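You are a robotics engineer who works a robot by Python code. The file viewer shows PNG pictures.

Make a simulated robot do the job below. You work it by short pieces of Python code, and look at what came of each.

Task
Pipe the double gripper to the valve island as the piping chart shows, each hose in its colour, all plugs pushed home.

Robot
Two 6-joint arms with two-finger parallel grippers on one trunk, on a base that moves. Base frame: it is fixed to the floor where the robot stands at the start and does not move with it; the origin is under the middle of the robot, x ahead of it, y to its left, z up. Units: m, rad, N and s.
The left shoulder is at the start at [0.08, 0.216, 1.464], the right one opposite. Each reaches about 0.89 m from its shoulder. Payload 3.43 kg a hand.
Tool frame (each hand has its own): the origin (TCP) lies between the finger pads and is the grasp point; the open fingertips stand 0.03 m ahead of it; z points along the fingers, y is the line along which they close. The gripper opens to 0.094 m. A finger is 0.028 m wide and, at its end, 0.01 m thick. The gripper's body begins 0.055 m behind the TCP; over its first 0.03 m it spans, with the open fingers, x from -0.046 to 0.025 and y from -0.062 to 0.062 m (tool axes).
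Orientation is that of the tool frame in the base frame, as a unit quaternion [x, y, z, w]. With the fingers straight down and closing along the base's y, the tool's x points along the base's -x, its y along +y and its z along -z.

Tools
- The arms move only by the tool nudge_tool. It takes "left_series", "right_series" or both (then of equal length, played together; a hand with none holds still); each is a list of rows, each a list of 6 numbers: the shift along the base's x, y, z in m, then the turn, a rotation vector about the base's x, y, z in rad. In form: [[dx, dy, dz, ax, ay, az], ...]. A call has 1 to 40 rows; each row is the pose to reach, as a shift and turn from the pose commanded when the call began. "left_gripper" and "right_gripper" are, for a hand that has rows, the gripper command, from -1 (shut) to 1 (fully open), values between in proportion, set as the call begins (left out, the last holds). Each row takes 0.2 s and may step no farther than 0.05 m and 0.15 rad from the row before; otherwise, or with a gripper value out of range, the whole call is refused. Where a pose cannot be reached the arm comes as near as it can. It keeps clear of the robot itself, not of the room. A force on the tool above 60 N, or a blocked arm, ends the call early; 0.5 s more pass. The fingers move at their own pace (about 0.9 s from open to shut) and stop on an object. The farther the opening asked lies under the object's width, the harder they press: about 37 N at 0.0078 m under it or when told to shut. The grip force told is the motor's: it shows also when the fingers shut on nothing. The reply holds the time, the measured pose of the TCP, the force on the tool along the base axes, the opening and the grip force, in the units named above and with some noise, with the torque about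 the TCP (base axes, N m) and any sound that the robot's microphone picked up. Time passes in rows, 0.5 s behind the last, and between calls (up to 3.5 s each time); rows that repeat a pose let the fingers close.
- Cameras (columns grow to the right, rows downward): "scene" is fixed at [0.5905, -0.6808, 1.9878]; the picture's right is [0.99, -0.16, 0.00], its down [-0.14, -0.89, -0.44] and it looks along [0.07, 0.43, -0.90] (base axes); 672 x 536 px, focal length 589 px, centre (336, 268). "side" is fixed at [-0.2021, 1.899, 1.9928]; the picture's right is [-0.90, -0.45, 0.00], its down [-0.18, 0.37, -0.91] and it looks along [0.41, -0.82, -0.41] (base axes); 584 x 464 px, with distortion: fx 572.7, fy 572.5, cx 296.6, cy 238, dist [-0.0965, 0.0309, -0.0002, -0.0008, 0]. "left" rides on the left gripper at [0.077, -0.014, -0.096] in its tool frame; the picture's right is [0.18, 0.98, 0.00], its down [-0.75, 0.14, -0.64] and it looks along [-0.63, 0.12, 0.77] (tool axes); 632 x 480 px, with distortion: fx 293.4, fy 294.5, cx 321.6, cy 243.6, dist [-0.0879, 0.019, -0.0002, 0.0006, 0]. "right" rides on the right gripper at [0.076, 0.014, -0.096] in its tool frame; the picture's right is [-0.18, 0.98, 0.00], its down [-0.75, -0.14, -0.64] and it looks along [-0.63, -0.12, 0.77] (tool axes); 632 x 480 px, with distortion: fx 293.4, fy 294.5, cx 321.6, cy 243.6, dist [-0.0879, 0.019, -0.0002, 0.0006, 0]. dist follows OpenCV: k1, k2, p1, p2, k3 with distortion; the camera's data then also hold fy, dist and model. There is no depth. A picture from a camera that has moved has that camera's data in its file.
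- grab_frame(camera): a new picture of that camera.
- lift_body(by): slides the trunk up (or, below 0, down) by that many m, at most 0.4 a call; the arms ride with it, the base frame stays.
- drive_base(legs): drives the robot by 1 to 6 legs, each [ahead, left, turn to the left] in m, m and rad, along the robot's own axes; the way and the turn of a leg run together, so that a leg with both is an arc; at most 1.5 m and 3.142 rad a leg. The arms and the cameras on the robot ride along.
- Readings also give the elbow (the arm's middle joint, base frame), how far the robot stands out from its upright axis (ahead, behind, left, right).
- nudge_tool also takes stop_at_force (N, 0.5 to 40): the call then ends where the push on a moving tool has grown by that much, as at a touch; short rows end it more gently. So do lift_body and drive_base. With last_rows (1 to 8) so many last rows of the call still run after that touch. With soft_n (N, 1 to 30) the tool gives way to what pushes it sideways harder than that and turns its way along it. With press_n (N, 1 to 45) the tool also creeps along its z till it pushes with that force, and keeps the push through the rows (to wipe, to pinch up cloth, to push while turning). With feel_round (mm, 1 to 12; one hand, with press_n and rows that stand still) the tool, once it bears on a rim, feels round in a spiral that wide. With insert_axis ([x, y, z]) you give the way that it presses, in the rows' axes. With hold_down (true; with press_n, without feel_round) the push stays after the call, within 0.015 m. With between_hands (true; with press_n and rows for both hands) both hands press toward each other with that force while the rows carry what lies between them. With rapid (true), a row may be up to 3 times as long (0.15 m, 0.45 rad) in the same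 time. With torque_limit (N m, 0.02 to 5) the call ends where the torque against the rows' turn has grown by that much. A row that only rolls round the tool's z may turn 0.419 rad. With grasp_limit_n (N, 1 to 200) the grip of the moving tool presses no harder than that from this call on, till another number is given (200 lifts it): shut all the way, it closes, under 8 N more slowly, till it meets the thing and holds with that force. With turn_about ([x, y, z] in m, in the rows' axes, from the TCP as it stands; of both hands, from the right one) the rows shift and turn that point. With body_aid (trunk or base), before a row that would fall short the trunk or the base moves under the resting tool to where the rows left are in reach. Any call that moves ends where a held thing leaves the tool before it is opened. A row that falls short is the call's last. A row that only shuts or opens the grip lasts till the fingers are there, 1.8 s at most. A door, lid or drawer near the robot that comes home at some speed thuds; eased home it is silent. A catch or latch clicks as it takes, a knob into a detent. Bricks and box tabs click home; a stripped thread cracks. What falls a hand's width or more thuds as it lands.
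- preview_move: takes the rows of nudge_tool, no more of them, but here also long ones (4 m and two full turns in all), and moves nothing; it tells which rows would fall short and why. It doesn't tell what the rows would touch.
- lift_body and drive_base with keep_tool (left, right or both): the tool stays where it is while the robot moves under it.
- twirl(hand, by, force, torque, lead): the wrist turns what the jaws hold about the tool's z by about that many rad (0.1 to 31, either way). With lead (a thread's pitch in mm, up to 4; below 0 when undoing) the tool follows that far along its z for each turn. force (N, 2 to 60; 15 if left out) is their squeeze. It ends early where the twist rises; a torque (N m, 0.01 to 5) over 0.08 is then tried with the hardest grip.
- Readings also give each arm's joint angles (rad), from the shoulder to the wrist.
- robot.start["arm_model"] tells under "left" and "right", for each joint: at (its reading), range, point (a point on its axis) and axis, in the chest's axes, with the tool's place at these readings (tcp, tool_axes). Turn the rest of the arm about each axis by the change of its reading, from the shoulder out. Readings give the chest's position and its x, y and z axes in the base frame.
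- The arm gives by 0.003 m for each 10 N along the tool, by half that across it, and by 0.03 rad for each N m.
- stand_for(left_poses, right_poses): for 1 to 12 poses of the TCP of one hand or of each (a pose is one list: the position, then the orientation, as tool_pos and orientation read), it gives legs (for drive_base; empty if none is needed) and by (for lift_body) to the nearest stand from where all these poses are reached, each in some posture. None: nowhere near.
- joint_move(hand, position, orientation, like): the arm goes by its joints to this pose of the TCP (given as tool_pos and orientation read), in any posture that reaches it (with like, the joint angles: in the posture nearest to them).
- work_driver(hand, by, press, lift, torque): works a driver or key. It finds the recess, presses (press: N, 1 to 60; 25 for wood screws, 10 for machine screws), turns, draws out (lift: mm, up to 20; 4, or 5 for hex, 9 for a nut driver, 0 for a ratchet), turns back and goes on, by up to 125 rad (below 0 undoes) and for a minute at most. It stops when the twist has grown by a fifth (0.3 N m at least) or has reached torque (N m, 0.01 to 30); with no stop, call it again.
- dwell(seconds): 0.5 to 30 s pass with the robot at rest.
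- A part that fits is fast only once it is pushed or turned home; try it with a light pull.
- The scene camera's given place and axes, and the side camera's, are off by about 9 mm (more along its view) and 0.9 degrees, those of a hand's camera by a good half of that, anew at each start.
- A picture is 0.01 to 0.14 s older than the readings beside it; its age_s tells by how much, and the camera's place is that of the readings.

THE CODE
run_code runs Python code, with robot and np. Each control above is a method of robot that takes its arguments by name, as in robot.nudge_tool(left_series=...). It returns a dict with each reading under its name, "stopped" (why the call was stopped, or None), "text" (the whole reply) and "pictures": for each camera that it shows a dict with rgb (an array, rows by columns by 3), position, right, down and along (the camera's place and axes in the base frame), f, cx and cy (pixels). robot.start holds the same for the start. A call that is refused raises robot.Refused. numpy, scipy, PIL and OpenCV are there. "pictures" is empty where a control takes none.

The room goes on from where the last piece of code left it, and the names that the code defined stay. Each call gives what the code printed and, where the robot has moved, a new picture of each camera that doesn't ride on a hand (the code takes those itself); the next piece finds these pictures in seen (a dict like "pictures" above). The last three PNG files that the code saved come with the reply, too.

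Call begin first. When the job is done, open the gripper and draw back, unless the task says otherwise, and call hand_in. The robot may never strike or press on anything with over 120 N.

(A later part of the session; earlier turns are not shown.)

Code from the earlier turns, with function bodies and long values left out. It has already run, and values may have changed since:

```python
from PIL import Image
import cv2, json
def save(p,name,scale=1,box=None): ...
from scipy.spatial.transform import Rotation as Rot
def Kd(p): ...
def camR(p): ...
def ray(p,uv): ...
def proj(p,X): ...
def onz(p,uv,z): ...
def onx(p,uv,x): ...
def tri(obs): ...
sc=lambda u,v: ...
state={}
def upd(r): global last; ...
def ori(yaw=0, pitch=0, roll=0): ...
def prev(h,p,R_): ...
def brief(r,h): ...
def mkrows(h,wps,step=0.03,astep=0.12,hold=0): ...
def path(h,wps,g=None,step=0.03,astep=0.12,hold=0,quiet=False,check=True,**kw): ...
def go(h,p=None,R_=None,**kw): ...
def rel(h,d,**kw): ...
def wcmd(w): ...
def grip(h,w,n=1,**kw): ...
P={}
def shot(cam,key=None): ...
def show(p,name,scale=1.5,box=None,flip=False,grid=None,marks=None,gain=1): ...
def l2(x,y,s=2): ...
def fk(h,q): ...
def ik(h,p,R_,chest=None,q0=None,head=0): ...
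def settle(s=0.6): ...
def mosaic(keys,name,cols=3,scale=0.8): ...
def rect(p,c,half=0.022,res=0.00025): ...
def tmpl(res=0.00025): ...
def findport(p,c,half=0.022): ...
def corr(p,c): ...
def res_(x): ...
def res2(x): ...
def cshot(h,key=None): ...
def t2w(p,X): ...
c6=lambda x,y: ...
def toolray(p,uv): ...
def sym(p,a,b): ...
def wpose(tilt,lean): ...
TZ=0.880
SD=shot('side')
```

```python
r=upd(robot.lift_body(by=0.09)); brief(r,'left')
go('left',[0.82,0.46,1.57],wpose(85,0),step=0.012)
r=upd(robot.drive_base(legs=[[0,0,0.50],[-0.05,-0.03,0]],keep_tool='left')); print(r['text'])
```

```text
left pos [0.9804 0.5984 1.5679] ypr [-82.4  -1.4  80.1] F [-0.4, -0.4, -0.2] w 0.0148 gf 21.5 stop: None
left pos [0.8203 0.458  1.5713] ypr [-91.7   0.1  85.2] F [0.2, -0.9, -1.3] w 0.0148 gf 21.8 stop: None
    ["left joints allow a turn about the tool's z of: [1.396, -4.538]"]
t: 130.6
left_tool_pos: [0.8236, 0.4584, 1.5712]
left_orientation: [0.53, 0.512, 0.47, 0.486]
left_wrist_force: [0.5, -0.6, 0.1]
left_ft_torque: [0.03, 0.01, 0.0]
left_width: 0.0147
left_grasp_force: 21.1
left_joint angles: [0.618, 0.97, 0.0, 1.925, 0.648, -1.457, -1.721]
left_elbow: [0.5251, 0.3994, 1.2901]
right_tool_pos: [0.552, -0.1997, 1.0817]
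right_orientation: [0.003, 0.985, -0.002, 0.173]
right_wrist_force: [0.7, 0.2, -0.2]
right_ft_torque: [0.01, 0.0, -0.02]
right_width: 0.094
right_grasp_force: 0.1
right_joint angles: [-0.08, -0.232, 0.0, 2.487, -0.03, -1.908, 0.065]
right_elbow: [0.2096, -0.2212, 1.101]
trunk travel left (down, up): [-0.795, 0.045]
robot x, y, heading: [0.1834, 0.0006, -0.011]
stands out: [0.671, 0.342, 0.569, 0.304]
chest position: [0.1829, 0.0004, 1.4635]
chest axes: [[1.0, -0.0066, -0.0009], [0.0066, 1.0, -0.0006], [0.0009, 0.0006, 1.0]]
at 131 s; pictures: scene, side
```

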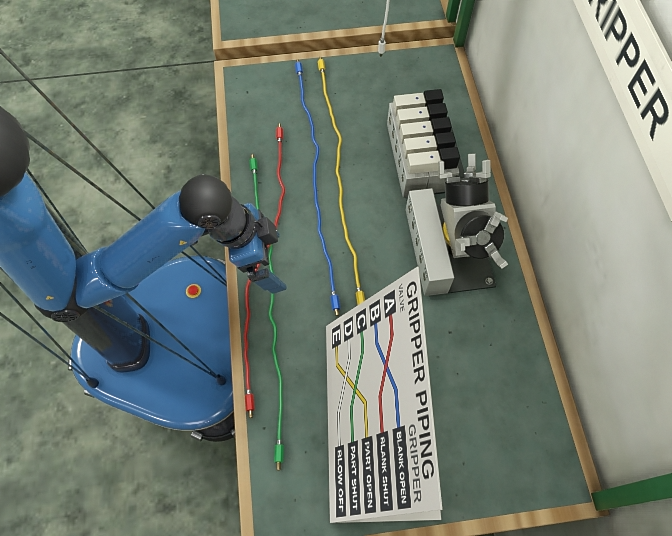

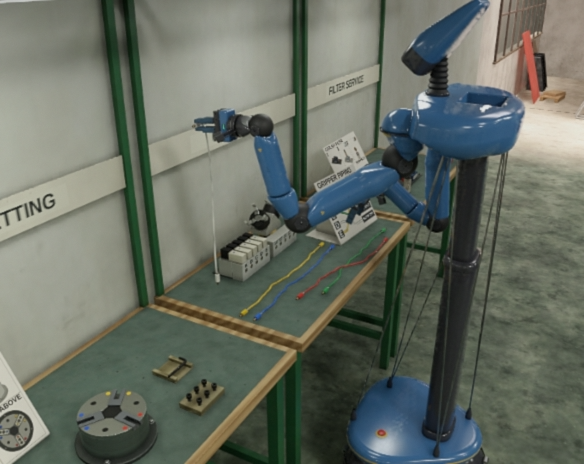

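```python
go('left',[0.76,0.36,1.575],wpose(85,0),step=0.01)
go('left',[0.76,-0.14,1.575],wpose(85,0),step=0.014); settle(2)
S2=shot('scene');SD=shot('side'); show(SD,'a.png',4,(180,80,420,330),grid=20)
```

```text
left pos [0.7598 0.3576 1.5749] ypr [-92.   -0.   85.3] F [-0.1, -0.2, -0.6] w 0.0147 gf 21.6 stop: None
    ["left joints allow a turn about the tool's z of: [1.396, -4.538]"]
left pos [ 0.7587 -0.141   1.5754] ypr [-92.5  -0.1  85.1] F [0.1, 0.3, -0.2] w 0.0147 gf 21.2 stop: None
    ["left joints allow a turn about the tool's z of: [1.571, -4.363]"]
at 147 s; pictures: scene, side, a.png
```

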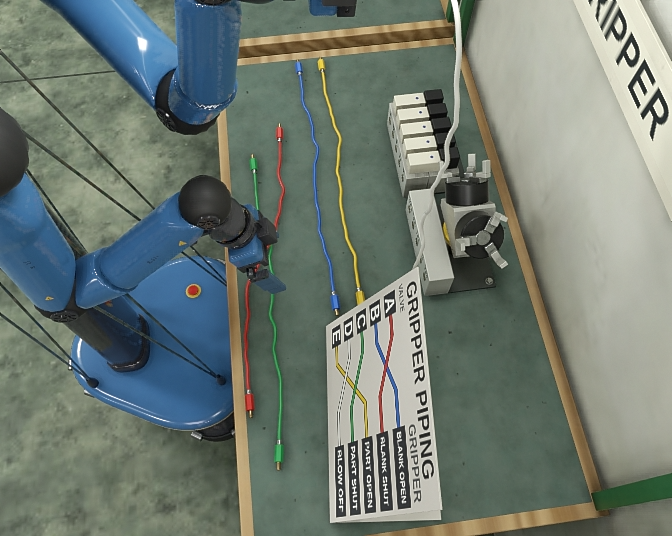

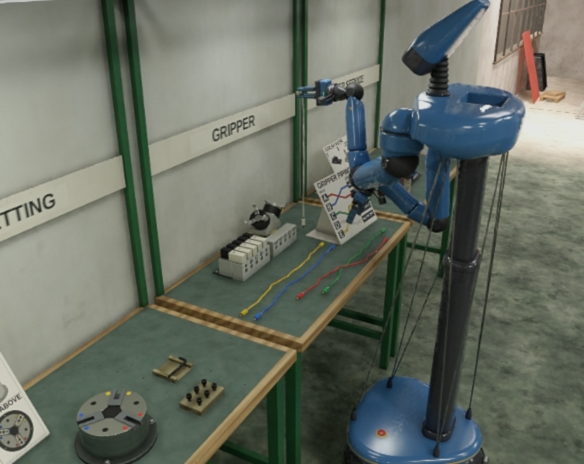

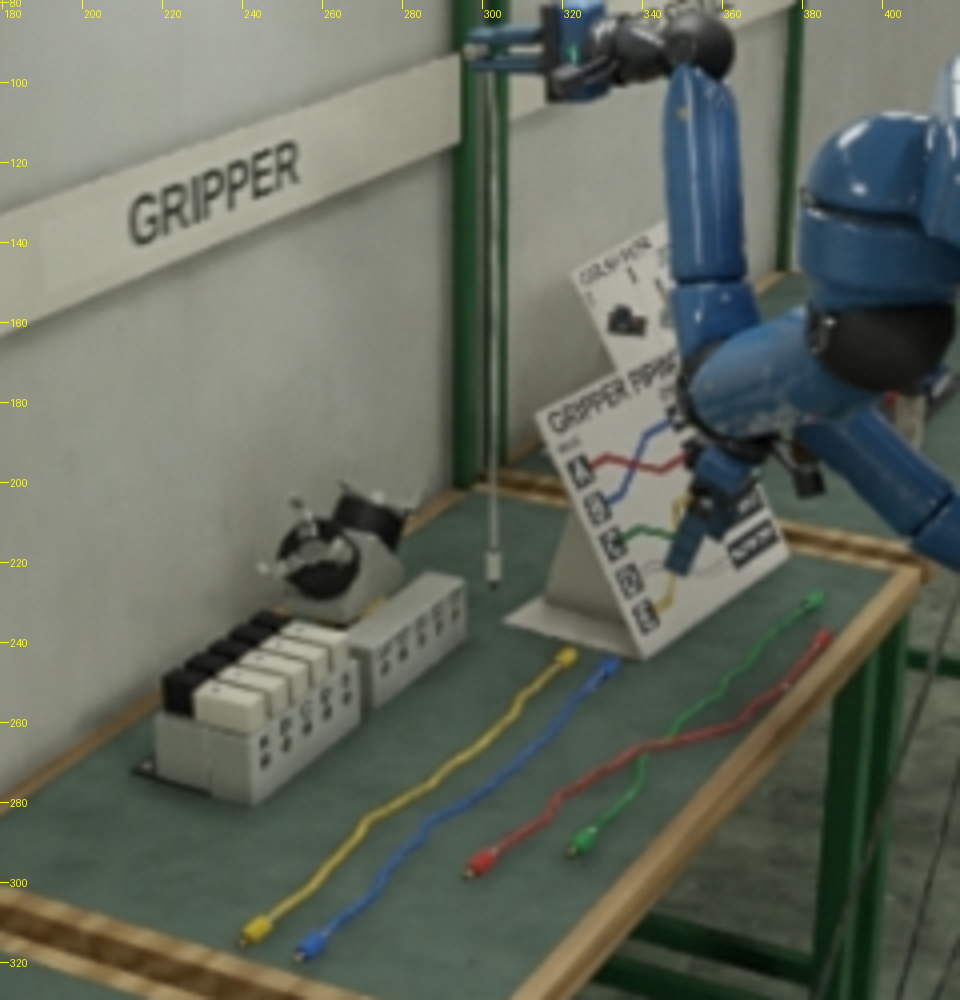

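```python
print(onx(SD,(303,226),0.785))
path('left',[([0.76,-0.125,1.51],wpose(85,0)),([0.76,-0.05,1.44],wpose(78,0)),([0.76,0.09,1.29],wpose(65,0))],step=0.012)
SD=shot('side'); show(SD,'a.png',4,(180,80,420,330),grid=20)
```

```text
[ 0.785  -0.1433  1.0252]
left pos [0.7605 0.0927 1.2902] ypr [-91.8  -0.   64.6] F [0.1, 0.1, -0.7] w 0.0147 gf 21.6 stop: None
    ["left joints allow a turn about the tool's z of: [1.571, -4.363]"]
at 158 s; pictures: scene, side, a.png
```

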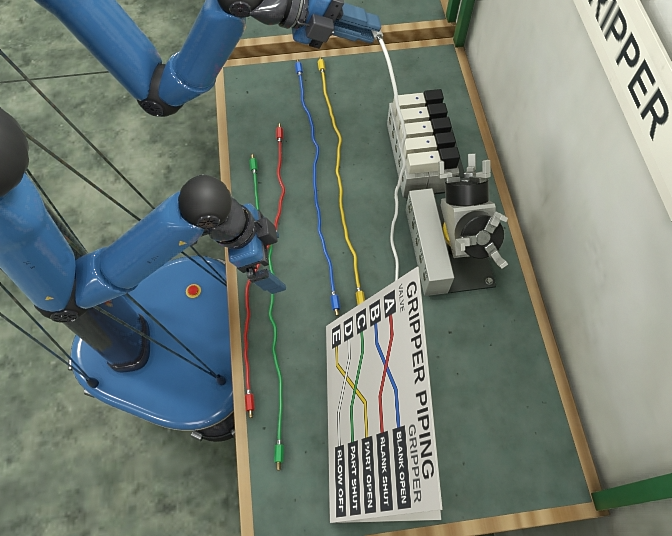

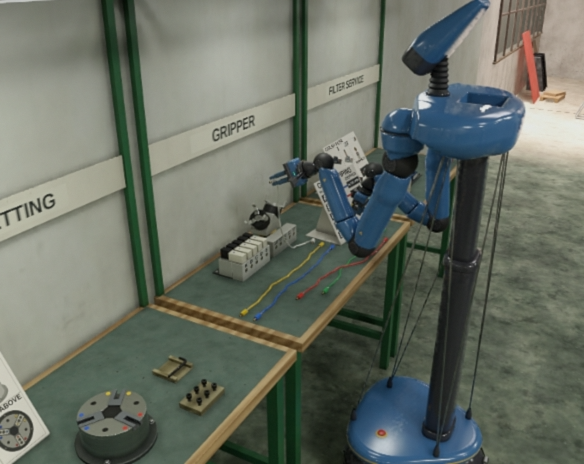

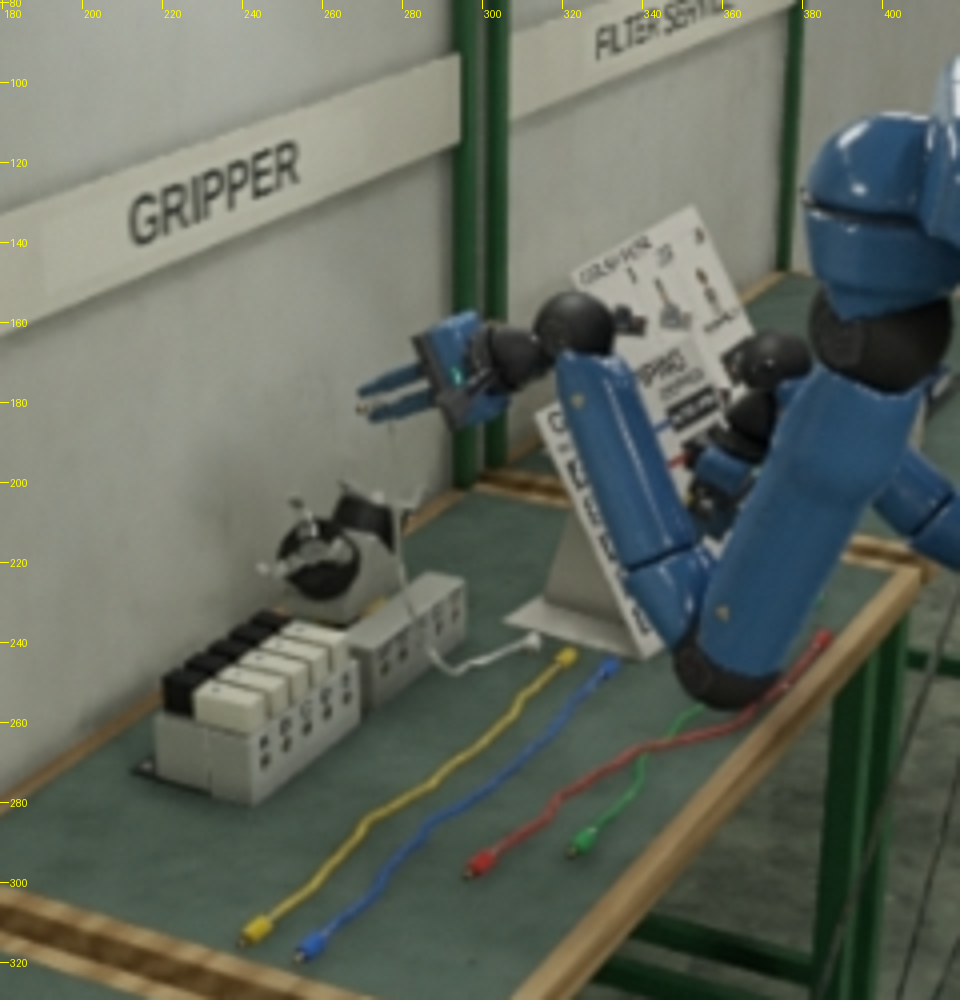

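```python
path('left',[([0.775,0.28,1.10],wpose(35,5)),([0.785,0.49,0.99],wpose(12,8))],step=0.02)
go('left',[0.787,0.385,0.935],wpose(8,12),step=0.015); settle()
d=np.array([0.787,0.385,0.912])-state['left'][0]
rel('left',d,step=0.002,stop_at_force=2.5)
```

```text
left pos [0.7833 0.4901 0.9901] ypr [-93.6   7.9  12.1] F [-0.8, 0.1, 0.6] w 0.0147 gf 21.4 stop: None
    ["left joints allow a turn about the tool's z of: [0.698, -5.061]"]
left pos [0.7885 0.3834 0.9352] ypr [-93.5  11.8   8.4] F [-0.6, -0.4, 0.2] w 0.0147 gf 21.3 stop: None
    ["left joints allow a turn about the tool's z of: [0.873, -4.887]"]
left pos [0.7847 0.3851 0.9143] ypr [-93.5  11.9   8.4] F [-1.3, -0.7, 0.9] w 0.0133 gf 21.6 stop: stopped in row 12 (left hand): the force on the tool changed by as much as was asked; the commanded pose now lies on the row's line, as far along as the tool got
    ["left joints allow a turn about the tool's z of: [0.873, -5.061]", "stopped in row 12 (left hand): the force on the tool changed by as much as was asked; the commanded pose now lies on the row's line, as far along as the tool got"]
at 173 s; pictures: scene, side
```

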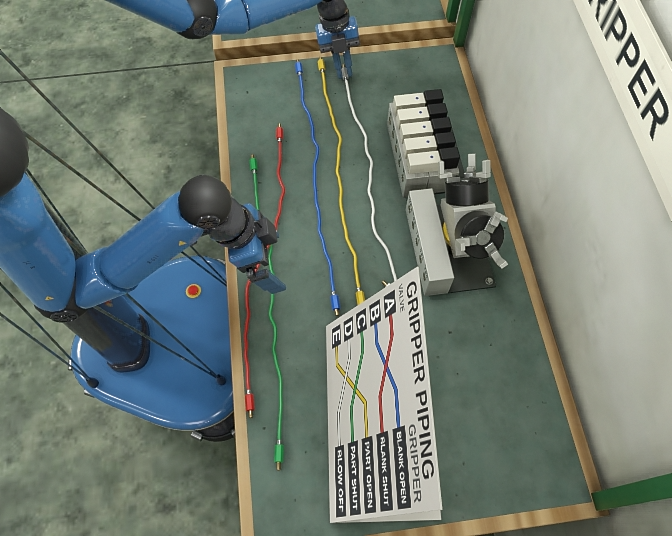

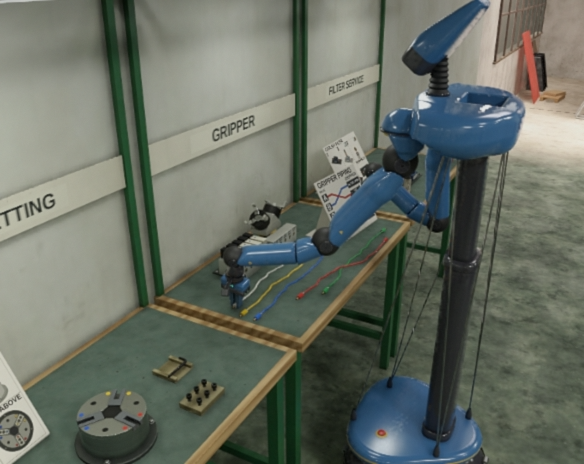

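```python
rel('left',[0,0,0.001],quiet=True); grip('left',0.036,n=3,grasp_limit_n=200)
rel('left',[-0.01,0,0.08],quiet=True)
path('left',[([0.76,0.36,1.0],ori(-45,12)),([0.76,0.35,1.0],ori(0,15)),([0.77,0.35,0.99],ori(45,15)),([0.785,0.36,0.97],ori(88,12))]); settle(); cshot('left','a')
go('right',[0.72,-0.12,1.03],ori(-45,20),g=wcmd(0.05)); settle(); cshot('right','b')
show(P['a'],'a.png',2,flip=True,grid=50);show(P['b'],'b.png',2,flip=True,grid=50,gain=1.5)
```

```text
left pos [0.7864 0.3857 0.9158] ypr [-93.6  11.8   8.4] F [0.8, -0.7, 3.5] w 0.0358 gf 0.0 stop: None
    ["left joints allow a turn about the tool's z of: [0.873, -5.061]"]
left pos [0.7842 0.3607 0.9709] ypr [87.7 12.1 -0.2] F [-0.8, 0.2, 1.5] w 0.0361 gf 0.1 stop: None
    ["left joints allow a turn about the tool's z of: [4.189, -1.571]"]
right pos [ 0.7197 -0.1187  1.0296] ypr [-45.1  19.9   0.2] F [0.5, 0.5, -0.4] w 0.0498 gf 0.1 stop: None
    ["right joints allow a turn about the tool's z of: [1.92, -4.014]"]
at 185 s; pictures: scene, side, a.png, b.png
```

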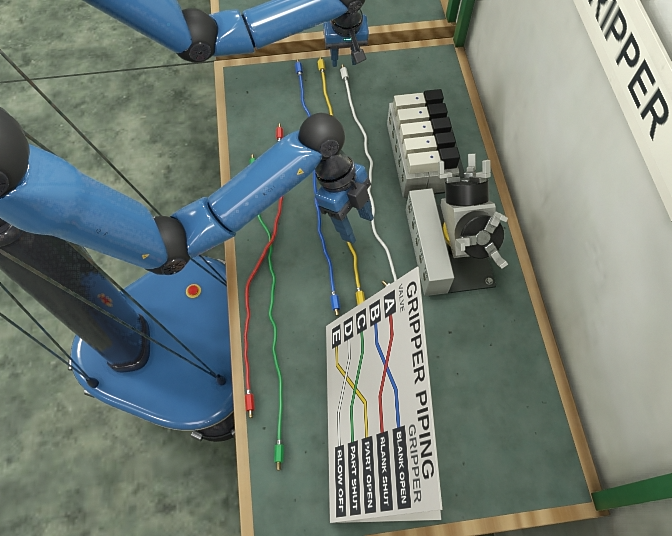

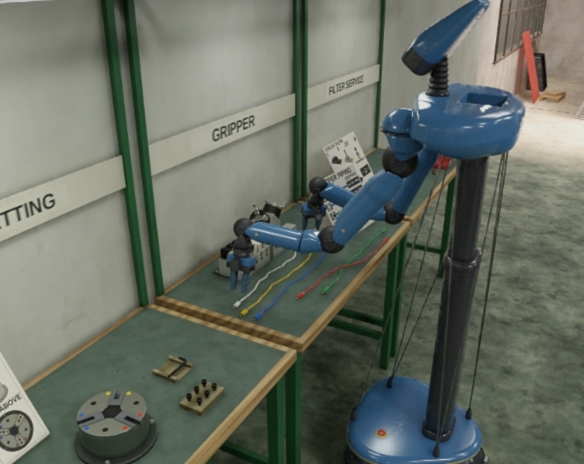

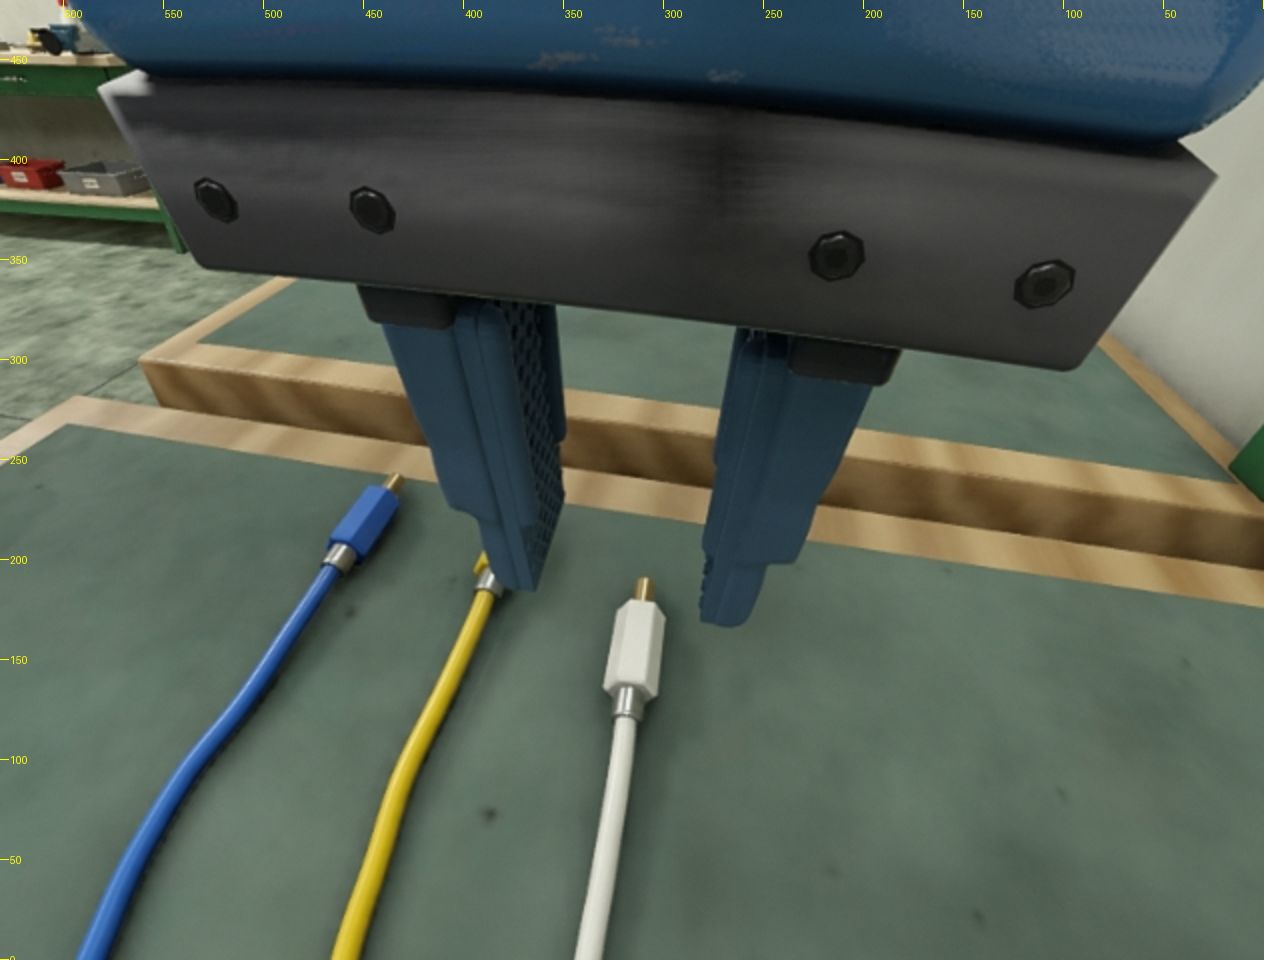

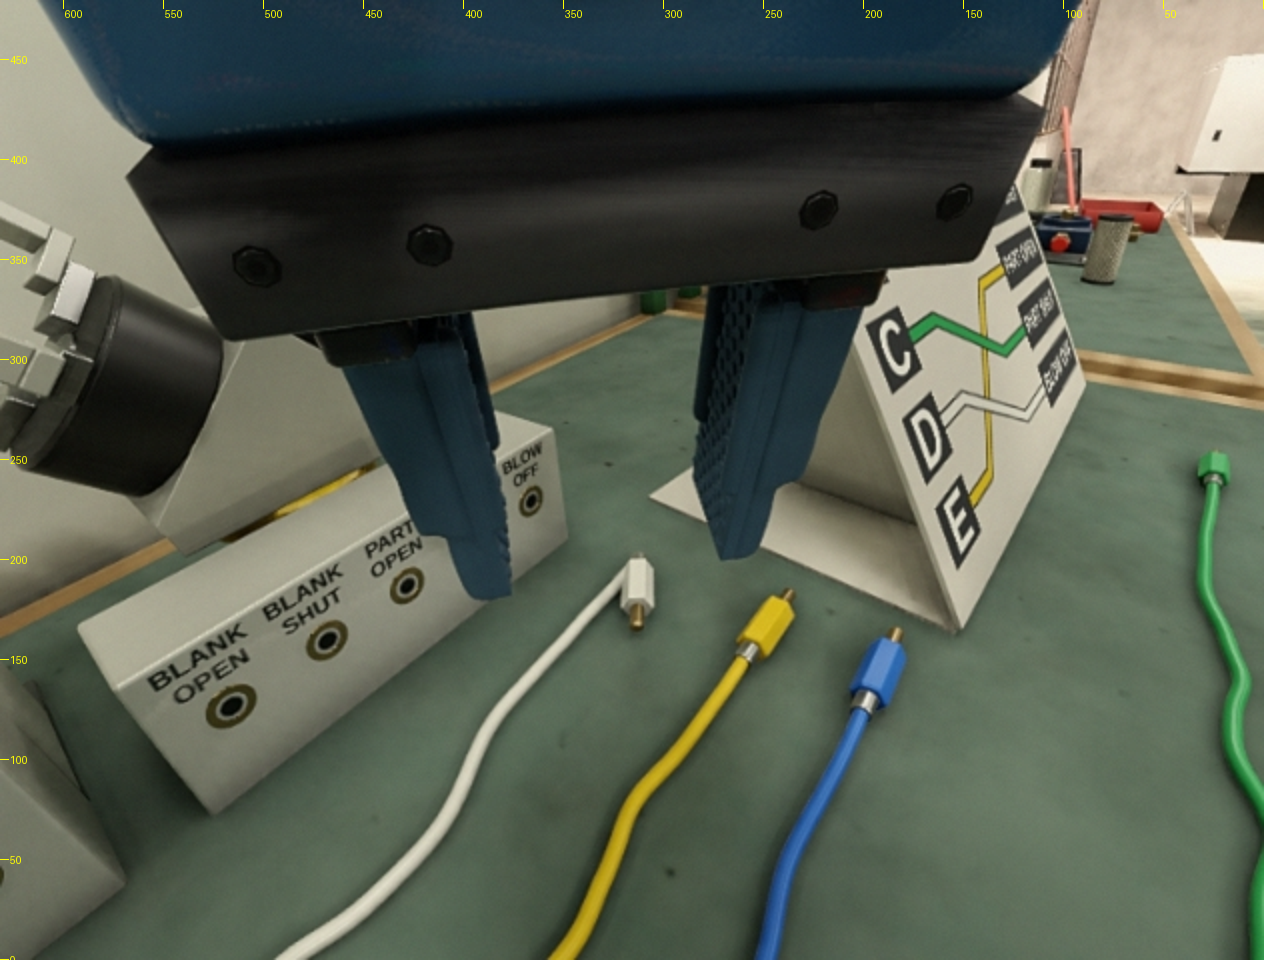

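```python
from scipy.optimize import minimize
from scipy.ndimage import map_coordinates, gaussian_filter
PL=dict(R=0.0087,L=0.032,stem=0.015)
def colmap(rgb,col):
    a=rgb.astype(float)+1; r,g,b=a[...,0],a[...,1],a[...,2]; s_=r+g+b
    if col=='white': m=np.log(r)
    elif col=='yellow': m=((r+g)/2-b)/s_*4
    elif col=='red': m=(r-g)/s_*3
    elif col=='blue': m=(b-r)/s_*3
    elif col=='green': m=(g-r)/s_*4
    return gaussian_filter(m,0.5)
def hexv(x,y,yaw,R=None,L=None,z=None,roll=0,pit=0):
    R=R or PL['R'];L=L or PL['L']; z=TZ+R*0.866 if z is None else z
    v=np.array([[s_*L/2,R*np.cos(a+roll),R*np.sin(a+roll)] for s_ in(-1,1) for a in np.arange(6)*np.pi/3])
    return (Rot.from_euler('z',yaw,degrees=True)*Rot.from_euler('y',-pit,degrees=True)).apply(v)+[x,y,z]
def hull(p,V):
    uv=proj(p,V); i=cv2.convexHull(uv.astype(np.float32),returnPoints=False)[:,0]; return uv[i]
def escore(m,H,d=1.3):
    c=H.mean(0); tot=0;n=0
    for a,b in zip(H,np.roll(H,-1,0)):
        l=np.linalg.norm(b-a)
        if l<1e-6: continue
        t=(b-a)/l; nn=np.array([t[1],-t[0]]); nn*=np.sign(nn@(a-c))
        q=a+np.outer(np.linspace(.05,.95,14),b-a)
        f=lambda w:map_coordinates(m,[w[:,1],w[:,0]],order=1,mode='nearest')
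        tot+=l*np.mean(f(q-d*nn)-f(q+d*nn)); n+=l
    return tot/n
def fitplug(p,col,rear,front,free=False,name='fit.png',sc=2):
    z=TZ+0.0075; a=onz(p,l2(*rear,sc),z); b=onz(p,l2(*front,sc),z); c=(a+b)/2
    return fitplug0(p,col,c[0],c[1],np.degrees(np.arctan2(*(b-a)[[1,0]])),free,name)
def fitplug0(p,col,x,y,yaw,free=False,name='fit.png'):
    m=colmap(p['rgb'],col); x0=np.array([x*1000,y*1000,yaw/3]+([PL['R']*1000,PL['L']*1000] if free else []))
    V=lambda x:hexv(x[0]/1000,x[1]/1000,x[2]*3,*(x[3:]/1000))
    for d in(5,2.5,1.3):
        x0=minimize(lambda x:-escore(m,hull(p,V(x)),d),x0,method='Nelder-Mead',options=dict(initial_simplex=np.vstack([x0,x0+np.eye(len(x0))*d*0.4]),xatol=.02,fatol=1e-5)).x
    H=hull(p,V(x0)); c=H.mean(0); e=np.array([np.cos(np.radians(x0[2]*3)),np.sin(np.radians(x0[2]*3)),0]); C=V(x0).mean(0)
    show(p,name,4,(c[0]-70,c[1]-60,c[0]+70,c[1]+60),flip=True,marks=np.vstack([H,proj(p,C+e*(PL['L']/2+PL['stem']))]),gain=1.3)
    print(col,'plug',C,'yaw %.1f'%(x0[2]*3),x0[3:],'score %.2f'%escore(m,H))
    return C,x0[2]*3
fitplug(P['a'],'white',(630,690),(640,612),True,'a.png')
fitplug(P['a'],'blue',(347,545),(385,498),True,'b.png')
fitplug(P['b'],'yellow',(754,640),(780,606),True,'c.png')
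fitplug(P['b'],'blue',(869,690),(888,652),True,'d.png')
```

```text
white plug [0.7877 0.3776 0.8871] yaw 89.9 [ 8.1482 28.7571] score 0.76
blue plug [0.6791 0.4176 0.8875] yaw 88.8 [ 8.6028 21.318 ] score 0.64
yellow plug [ 0.7155 -0.2262  0.8878] yaw -91.0 [ 8.9902 26.7977] score 0.68
blue plug [ 0.6643 -0.2289  0.8871] yaw -92.7 [ 8.1757 20.274 ] score 0.69
at 185 s; pictures: b.png, c.png, d.png
```

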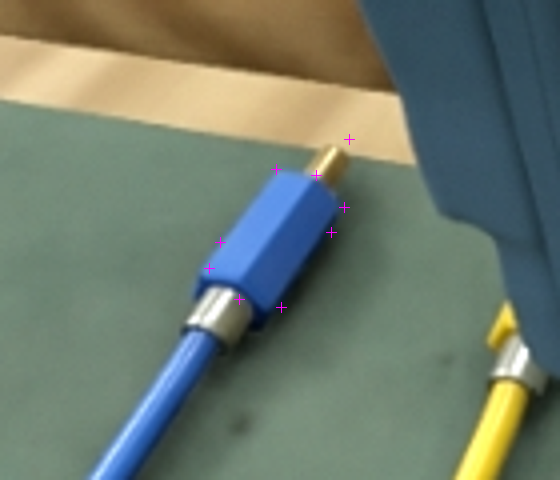

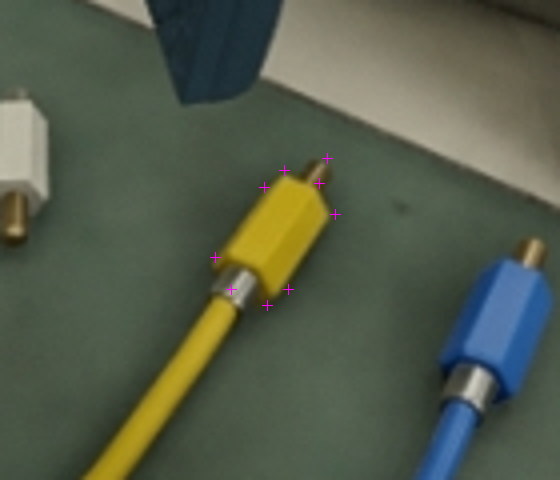

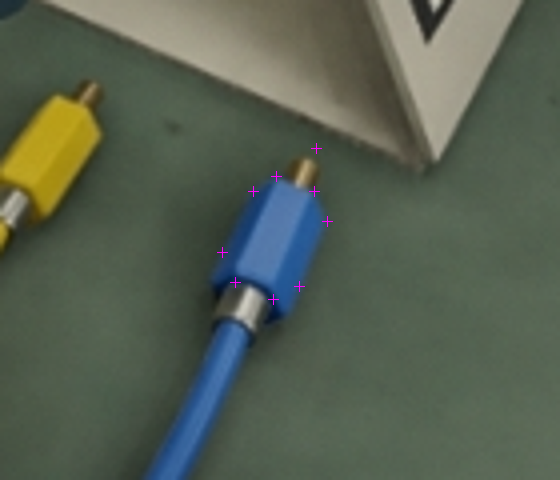

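```python
PL=dict(R=0.0081,L=0.030,stem=0.014)
def cyl(C,e,s0,s1,r):
    u=np.cross(e,[0,0,1.]);u/=np.linalg.norm(u);w=np.cross(e,u)
    return np.array([C+e*s_+r*(u*np.cos(a)+w*np.sin(a)) for s_ in(s0,s1) for a in np.arange(12)*np.pi/6])
def escore(m,H,d=1.3,ex=None):
    c=H.mean(0); tot=0;n=1e-9
    for a,b in zip(H,np.roll(H,-1,0)):
        l=np.linalg.norm(b-a)
        if l<1e-6: continue
        t=(b-a)/l; nn=np.array([t[1],-t[0]]); nn*=np.sign(nn@(a-c))
        q=a+np.outer(np.linspace(.05,.95,14),b-a)
        f=lambda w,m=m:map_coordinates(m,[w[:,1],w[:,0]],order=1,mode='nearest')
        w=1-f(q,ex) if ex is not None else np.ones(14)
        tot+=l*np.mean(w*(f(q-d*nn)-f(q+d*nn))); n+=l*np.mean(w)
    return tot/n
def fitplug0(p,col,x,y,yaw,free=False,name='fit.png',ds=(4,2,1.2)):
    m=colmap(p['rgb'],col); x0=np.array([x*1000,y*1000,yaw/3]+([PL['R']*1000,PL['L']*1000] if free else []))
    V=lambda x:hexv(x[0]/1000,x[1]/1000,x[2]*3,*(x[3:]/1000))
    for d in ds:
        e=np.array([np.cos(np.radians(x0[2]*3)),np.sin(np.radians(x0[2]*3)),0]); C=V(x0).mean(0)
        ex=np.zeros(m.shape,np.uint8); toward=(p['position']-C)@e
        cv2.fillConvexPoly(ex,np.round(hull(p,cyl(C,e,-0.015,-0.04,0.0055) if toward<0 else cyl(C,e,0.015,0.03,0.004))).astype(np.int32),1)
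        ex=gaussian_filter(ex.astype(float),1)
        x0=minimize(lambda x:-escore(m,hull(p,V(x)),d,ex),x0,method='Nelder-Mead',options=dict(initial_simplex=np.vstack([x0,x0+np.eye(len(x0))*d*0.3]),xatol=.02,fatol=1e-5)).x
    H=hull(p,V(x0)); c=H.mean(0); e=np.array([np.cos(np.radians(x0[2]*3)),np.sin(np.radians(x0[2]*3)),0]); C=V(x0).mean(0)
    if name: show(p,name,4,(c[0]-70,c[1]-60,c[0]+70,c[1]+60),flip=True,marks=np.vstack([H,proj(p,C+e*(PL['L']/2+PL['stem']))]),gain=1.3)
    print(col,'plug',C,'yaw %.1f'%(x0[2]*3),x0[3:],'score %.2f'%escore(m,H,1.3,ex))
    return C,x0[2]*3
fitplug(P['a'],'white',(630,690),(640,612),True,'a.png')
fitplug(P['a'],'blue',(347,545),(385,498),True,'b.png')
fitplug(P['b'],'yellow',(754,640),(780,606),False,'c.png')
fitplug(P['a'],'blue',(347,545),(385,498),False,'b.png')
Cw,yw=fitplug(P['a'],'white',(630,690),(640,612),False,'a.png')
```

```text
white plug [0.7876 0.3776 0.8871] yaw 89.8 [ 8.1573 28.7139] score 0.86
blue plug [0.6789 0.4146 0.8873] yaw 88.2 [ 8.4518 27.6448] score 0.73
yellow plug [ 0.7158 -0.2265  0.887 ] yaw -89.5 [] score 0.70
blue plug [0.6788 0.4145 0.887 ] yaw 87.7 [] score 0.69
white plug [0.7876 0.3774 0.887 ] yaw 90.0 [] score 0.83
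at 185 s; pictures: c.png, b.png, a.png
```

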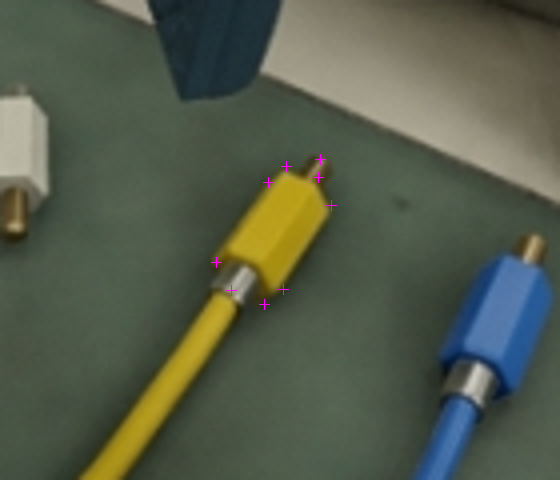

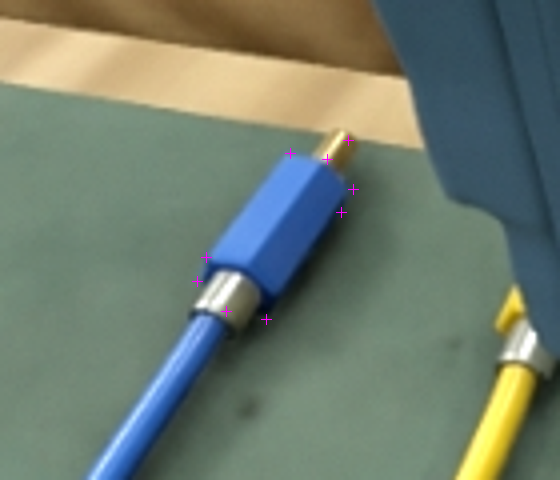

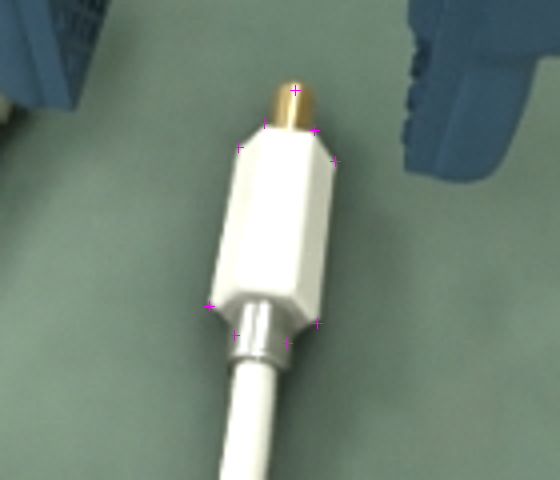

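```python
PL['L']=0.029
def meas(h,n=3):
    ps=[];qs=[];Fs=[]
    for i in range(n):
        r=settle(0.5); ps.append(state[h][0]); qs.append(state[h][1].as_quat()); Fs.append(r[h+'_wrist_force'])
    state[h]=(np.mean(ps,0),Rot.from_quat(qs).mean()); meas.F=np.mean(Fs,0); meas.sd=np.std(ps,0)
    return state[h]
def exact(h,p,R_,tol=0.0006,it=4,v=False,**kw):
    for i in range(it):
        p0,R0=meas(h); e=np.array(p)-p0; a=(R_*R0.inv()).magnitude()
        if v: print('  err',e*1000,np.degrees(a),meas.sd*1000)
        if np.abs(e).max()<tol and a<0.008: break
        r=go(h,p,R_,quiet=True,check=False,**kw)
        if r['stopped']: break
    else: p0,R0=meas(h); e=np.array(p)-p0
    return e
GP=7; BACK=0.0055
held={}
def gpose(C,yaw,pitch=None,up=0.0012):
    pitch=GP if pitch is None else pitch
    R_=ori(yaw,pitch); e=np.array([np.cos(np.radians(yaw)),np.sin(np.radians(yaw)),0])
    tip=np.array(C)-BACK*e; tip[2]=TZ+up+0.014*np.sin(np.radians(pitch))
    return tip-R_.apply([0,0,0.03]),R_,e
def pre(h,C,yaw,col,w=0.034,pitch=None):
    p,R_,e=gpose(C,yaw,pitch)
    go(h,p+[0,0,0.025],R_,g=wcmd(w),quiet=True); meas(h,2)
    return fitplug0(cshot(h,'pre'),col,C[0],C[1],yaw,name='pre.png',ds=(6,3,1.5))
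def take(h,C,yaw,pitch=None,lift=0.035):
    p,R_,e=gpose(C,yaw,pitch)
    exact(h,p+[0,0,0.012],R_,v=True,it=2)
    r=rel(h,p-state[h][0],step=0.002,stop_at_force=3.5,quiet=True)
    if r['stopped']: rel(h,[0,0,0.001],quiet=True)
    p0,R0=meas(h); print('at grasp err',(p0-p)*1000,'F',meas.F)
    r=grip(h,0,n=5,grasp_limit_n=200)
    p0,R0=meas(h,2); tipw=np.array(C)+e*(PL['L']/2+PL['stem'])
    t=R0.inv().apply(tipw-p0); ax=R0.inv().apply(e); print('tip in tool',t,'axis',ax)
    t[1]=0; ax[1]=0; held[h]=dict(tip=t,ax=ax/np.linalg.norm(ax))
    cshot(h,'g0')
    rel(h,[0,0,lift],step=0.012); cshot(h,'g1')
    ims=[]
    for k in('g0','g1'):
        q=P[k]; show(q,'t.png',4,(240,110,400,300),flip=True,gain=1.6,marks=proj(q,t2w(q,[t-held[h]['ax']*s_ for s_ in(0,PL['stem'],PL['stem']+PL['L'])]))); ims.append(np.array(Image.open('t.png')))
    Image.fromarray(np.hstack(ims)).save('take.png')
Cw,yw=pre('left',Cw,yw,'white')
take('left',Cw,yw)
```

```text
white plug [0.7883 0.377  0.887 ] yaw 90.0 [] score 0.89
  err [ -0.0459  -0.2061 -11.0174] 0.13669381007429854 [0. 0. 0.]
  err [ 2.0207  0.4606 -0.9841] 0.13669381007429854 [0.0471 0.0471 0.0471]
at grasp err [-1.4207  0.4061 -0.7826] F [ 0.1333 -0.4333  0.0333]
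left pos [0.7886 0.3674 0.9128] ypr [90.   6.9  0.4] F [-1.0, 0.4, 0.1] w 0.0147 gf 37.4 stop: None
    ["left joints allow a turn about the tool's z of: [4.363, -1.571]"]
tip in tool [-0.0349  0.0001  0.0302] axis [-0.9928 -0.0004  0.12  ]
left pos [0.7877 0.3692 0.9481] ypr [90.   6.9  0.4] F [0.3, 0.1, -0.5] w 0.0147 gf 36.7 stop: None
    ["left joints allow a turn about the tool's z of: [4.189, -1.571]"]
at 200 s; pictures: scene, side, pre.png, t.png, take.png
```

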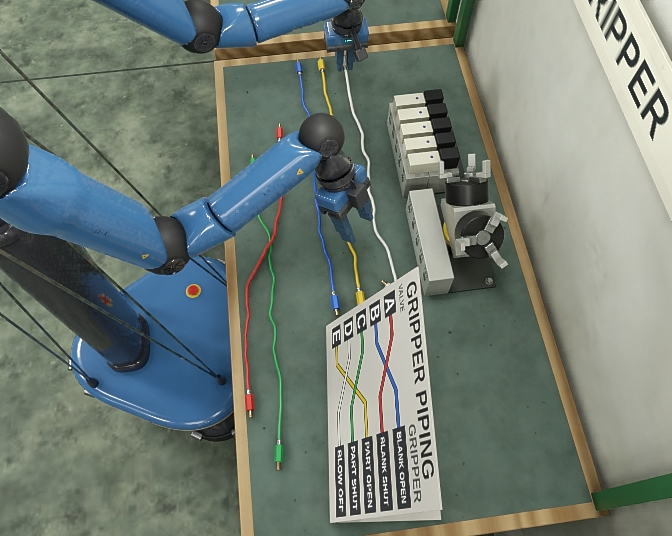

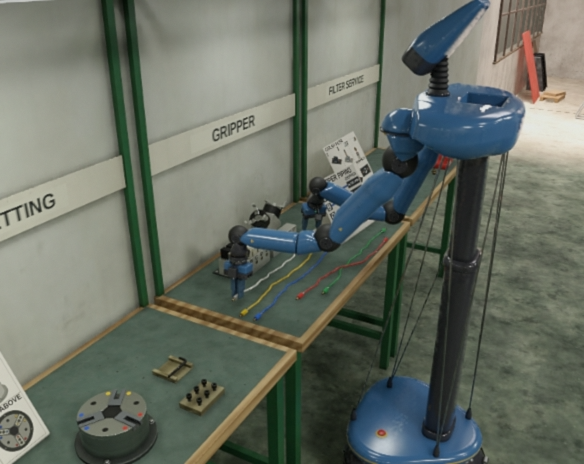

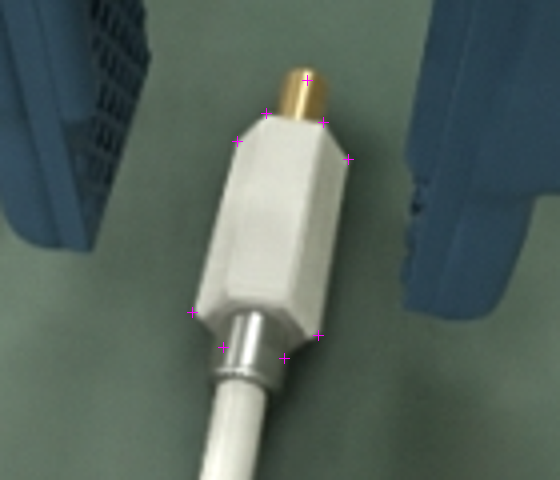

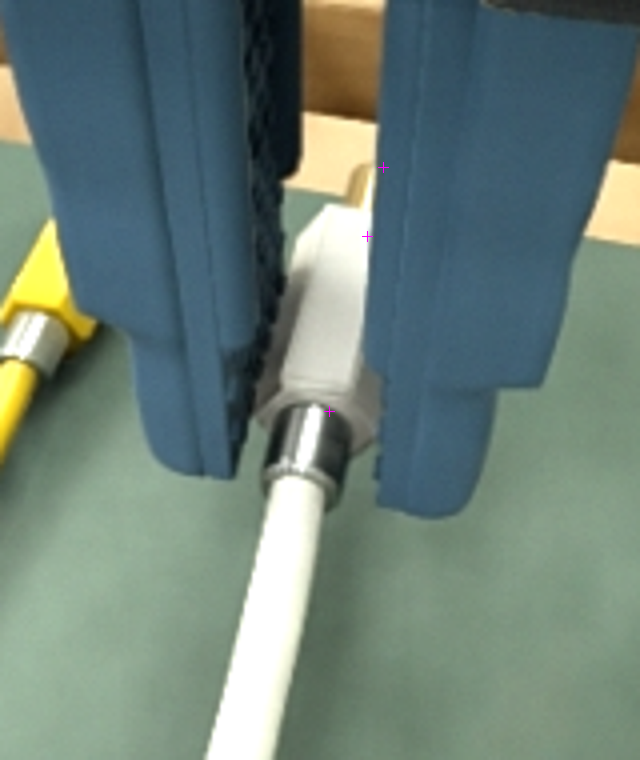

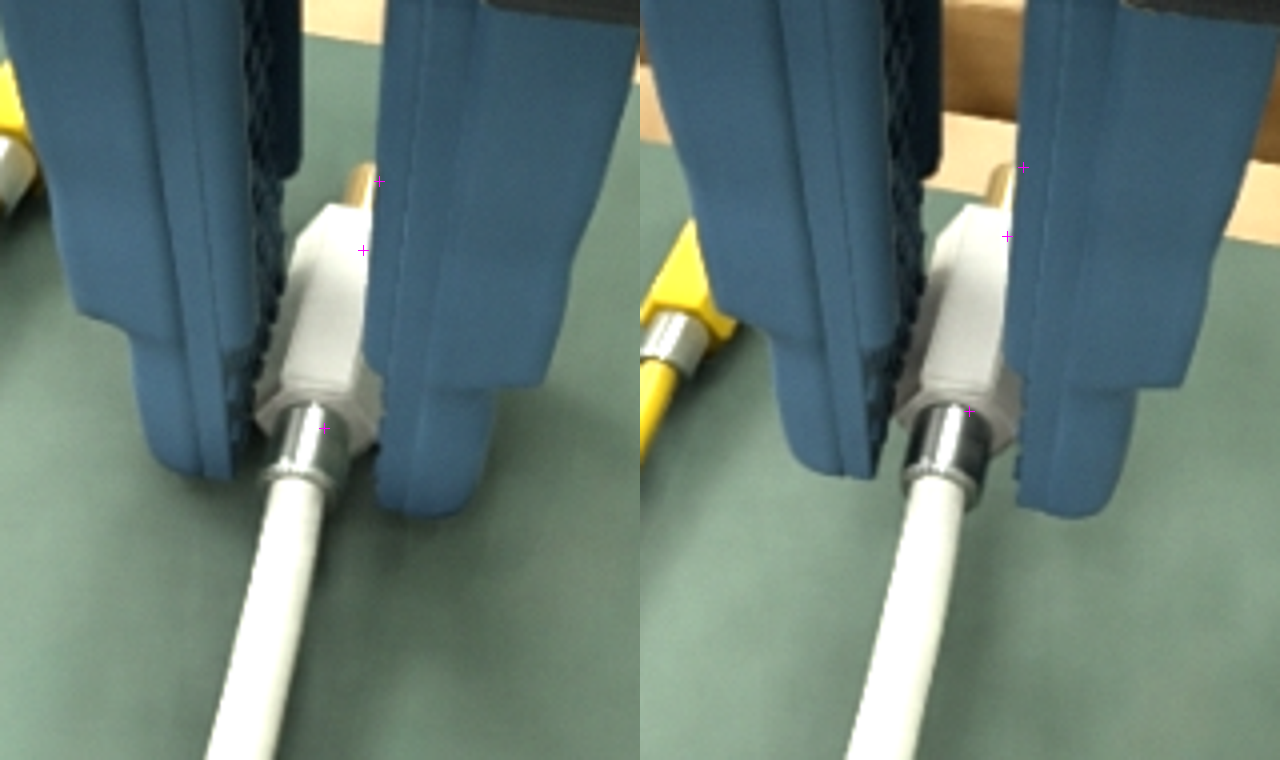

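```python
for k in ['LC0','LC1','LC2','LC3','LC4','W1','W2','W3','W4','a','pre','g0','g1','RC0','RC1','RC2','RC3','b']:
    p=P[k]; t,R_=p['tcp']; print(k,R_.inv().apply(p['position']-t)*1000,R_.inv().apply(p['along']),R_.inv().apply(p['right']))
for i in range(5):
    r=settle(0.5); print(r['left_tool_pos'],r['left_orientation'],shot('left')['position'],r['robot x, y, heading'],r['chest position'])
```

```text
LC0 [ 77.8795 -15.5129 -97.4658] [-0.6332  0.1188  0.7649] [ 0.1828  0.9832 -0.0013]
LC1 [ 76.5295 -15.3    -97.8365] [-0.63    0.1202  0.7672] [ 0.1866  0.9824 -0.0006]
LC2 [ 74.5306 -16.5949 -97.6534] [-0.6306  0.1192  0.7669] [ 0.1838  0.983  -0.0017]
LC3 [ 75.1638 -16.7226 -95.5587] [-0.6316  0.1208  0.7658] [ 0.1848  0.9827 -0.0027]
LC4 [ 76.3114 -16.3025 -96.5598] [-0.6299  0.1183  0.7675] [0.1857 0.9826 0.001 ]
W1 [ 72.8476 -13.3286 -89.4192] [-0.6286  0.1188  0.7686] [0.1883 0.9821 0.0022]
W2 [ 74.6919 -11.4852 -89.3313] [-0.6287  0.1172  0.7687] [0.1879 0.9822 0.0039]
W3 [ 73.5322 -13.4802 -91.2397] [-0.6295  0.1192  0.7678] [0.1879 0.9822 0.0016]
W4 [ 72.194  -12.5849 -91.3123] [-0.6287  0.117   0.7688] [0.1881 0.9821 0.0043]
a [ 74.8364 -10.539  -91.0691] [-0.6299  0.1167  0.7679] [0.1852 0.9827 0.0025]
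pre [ 74.3823 -11.2182 -90.9712] [-0.6283  0.1184  0.7689] [0.1876 0.9822 0.002 ]
g0 [ 73.8389 -10.6906 -90.7788] [-0.6305  0.1172  0.7673] [0.1873 0.9823 0.0039]
g1 [ 75.7082 -10.4957 -90.3932] [-0.6294  0.1172  0.7682] [0.1877 0.9822 0.004 ]
RC0 [ 75.3996  14.903  -96.575 ] [-0.6307 -0.1191  0.7668] [-0.1841  0.9829  0.0012]
RC1 [ 76.8868  14.6699 -96.2473] [-0.6298 -0.117   0.7679] [-0.1859  0.9826 -0.0027]
RC2 [ 77.0438  14.7428 -96.5785] [-0.6309 -0.1193  0.7665] [-0.1843  0.9829  0.0014]
RC3 [ 76.9848  14.0813 -96.5565] [-0.6315 -0.1189  0.7663] [-0.1867  0.9824 -0.0013]
b [ 82.8807   9.5042 -94.4844] [-0.6306 -0.1172  0.7672] [-0.1848  0.9828 -0.0018]
[0.7879, 0.3692, 0.948] [-0.706, 0.706, 0.047, 0.04] [0.802  0.2798 1.0349] [0.1833, 0.0006, -0.011] [0.1826, -0.0005, 1.4644]
[0.7879, 0.3692, 0.948] [-0.706, 0.706, 0.045, 0.04] [0.802  0.2799 1.0349] [0.1833, 0.0006, -0.011] [0.1826, -0.0004, 1.4644]
[0.7879, 0.3692, 0.948] [-0.706, 0.706, 0.045, 0.04] [0.802  0.2799 1.0349] [0.1833, 0.0006, -0.011] [0.1826, -0.0004, 1.4644]
[0.7879, 0.3692, 0.948] [-0.706, 0.706, 0.045, 0.04] [0.802  0.2799 1.0349] [0.1833, 0.0006, -0.011] [0.1826, -0.0004, 1.4644]
[0.7879, 0.3692, 0.948] [-0.706, 0.706, 0.045, 0.04] [0.802  0.2799 1.0349] [0.1833, 0.0006, -0.011] [0.1826, -0.0004, 1.4644]
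at 202 s; pictures: scene, side
```

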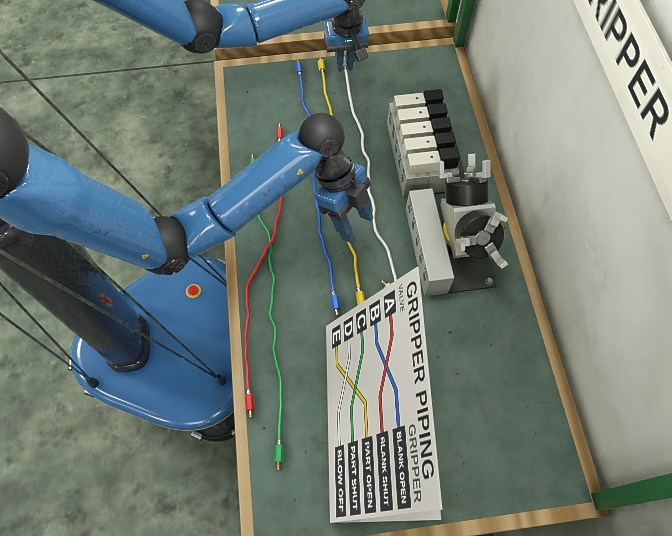

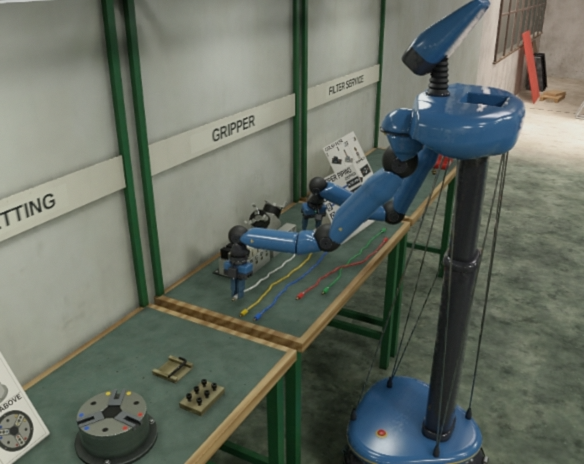

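```python
rel('left',[0,0.15,0.015],step=0.012); settle(); cshot('right','b'); show(P['b'],'b.png',2,flip=True,gain=1.5)
```

```text
left pos [0.7866 0.517  0.9632] ypr [89.8  6.9  0.4] F [0.2, -0.2, -1.1] w 0.0146 gf 37.2 stop: None
    ["left joints allow a turn about the tool's z of: [4.014, -1.92]"]
at 206 s; pictures: scene, side, b.png
```

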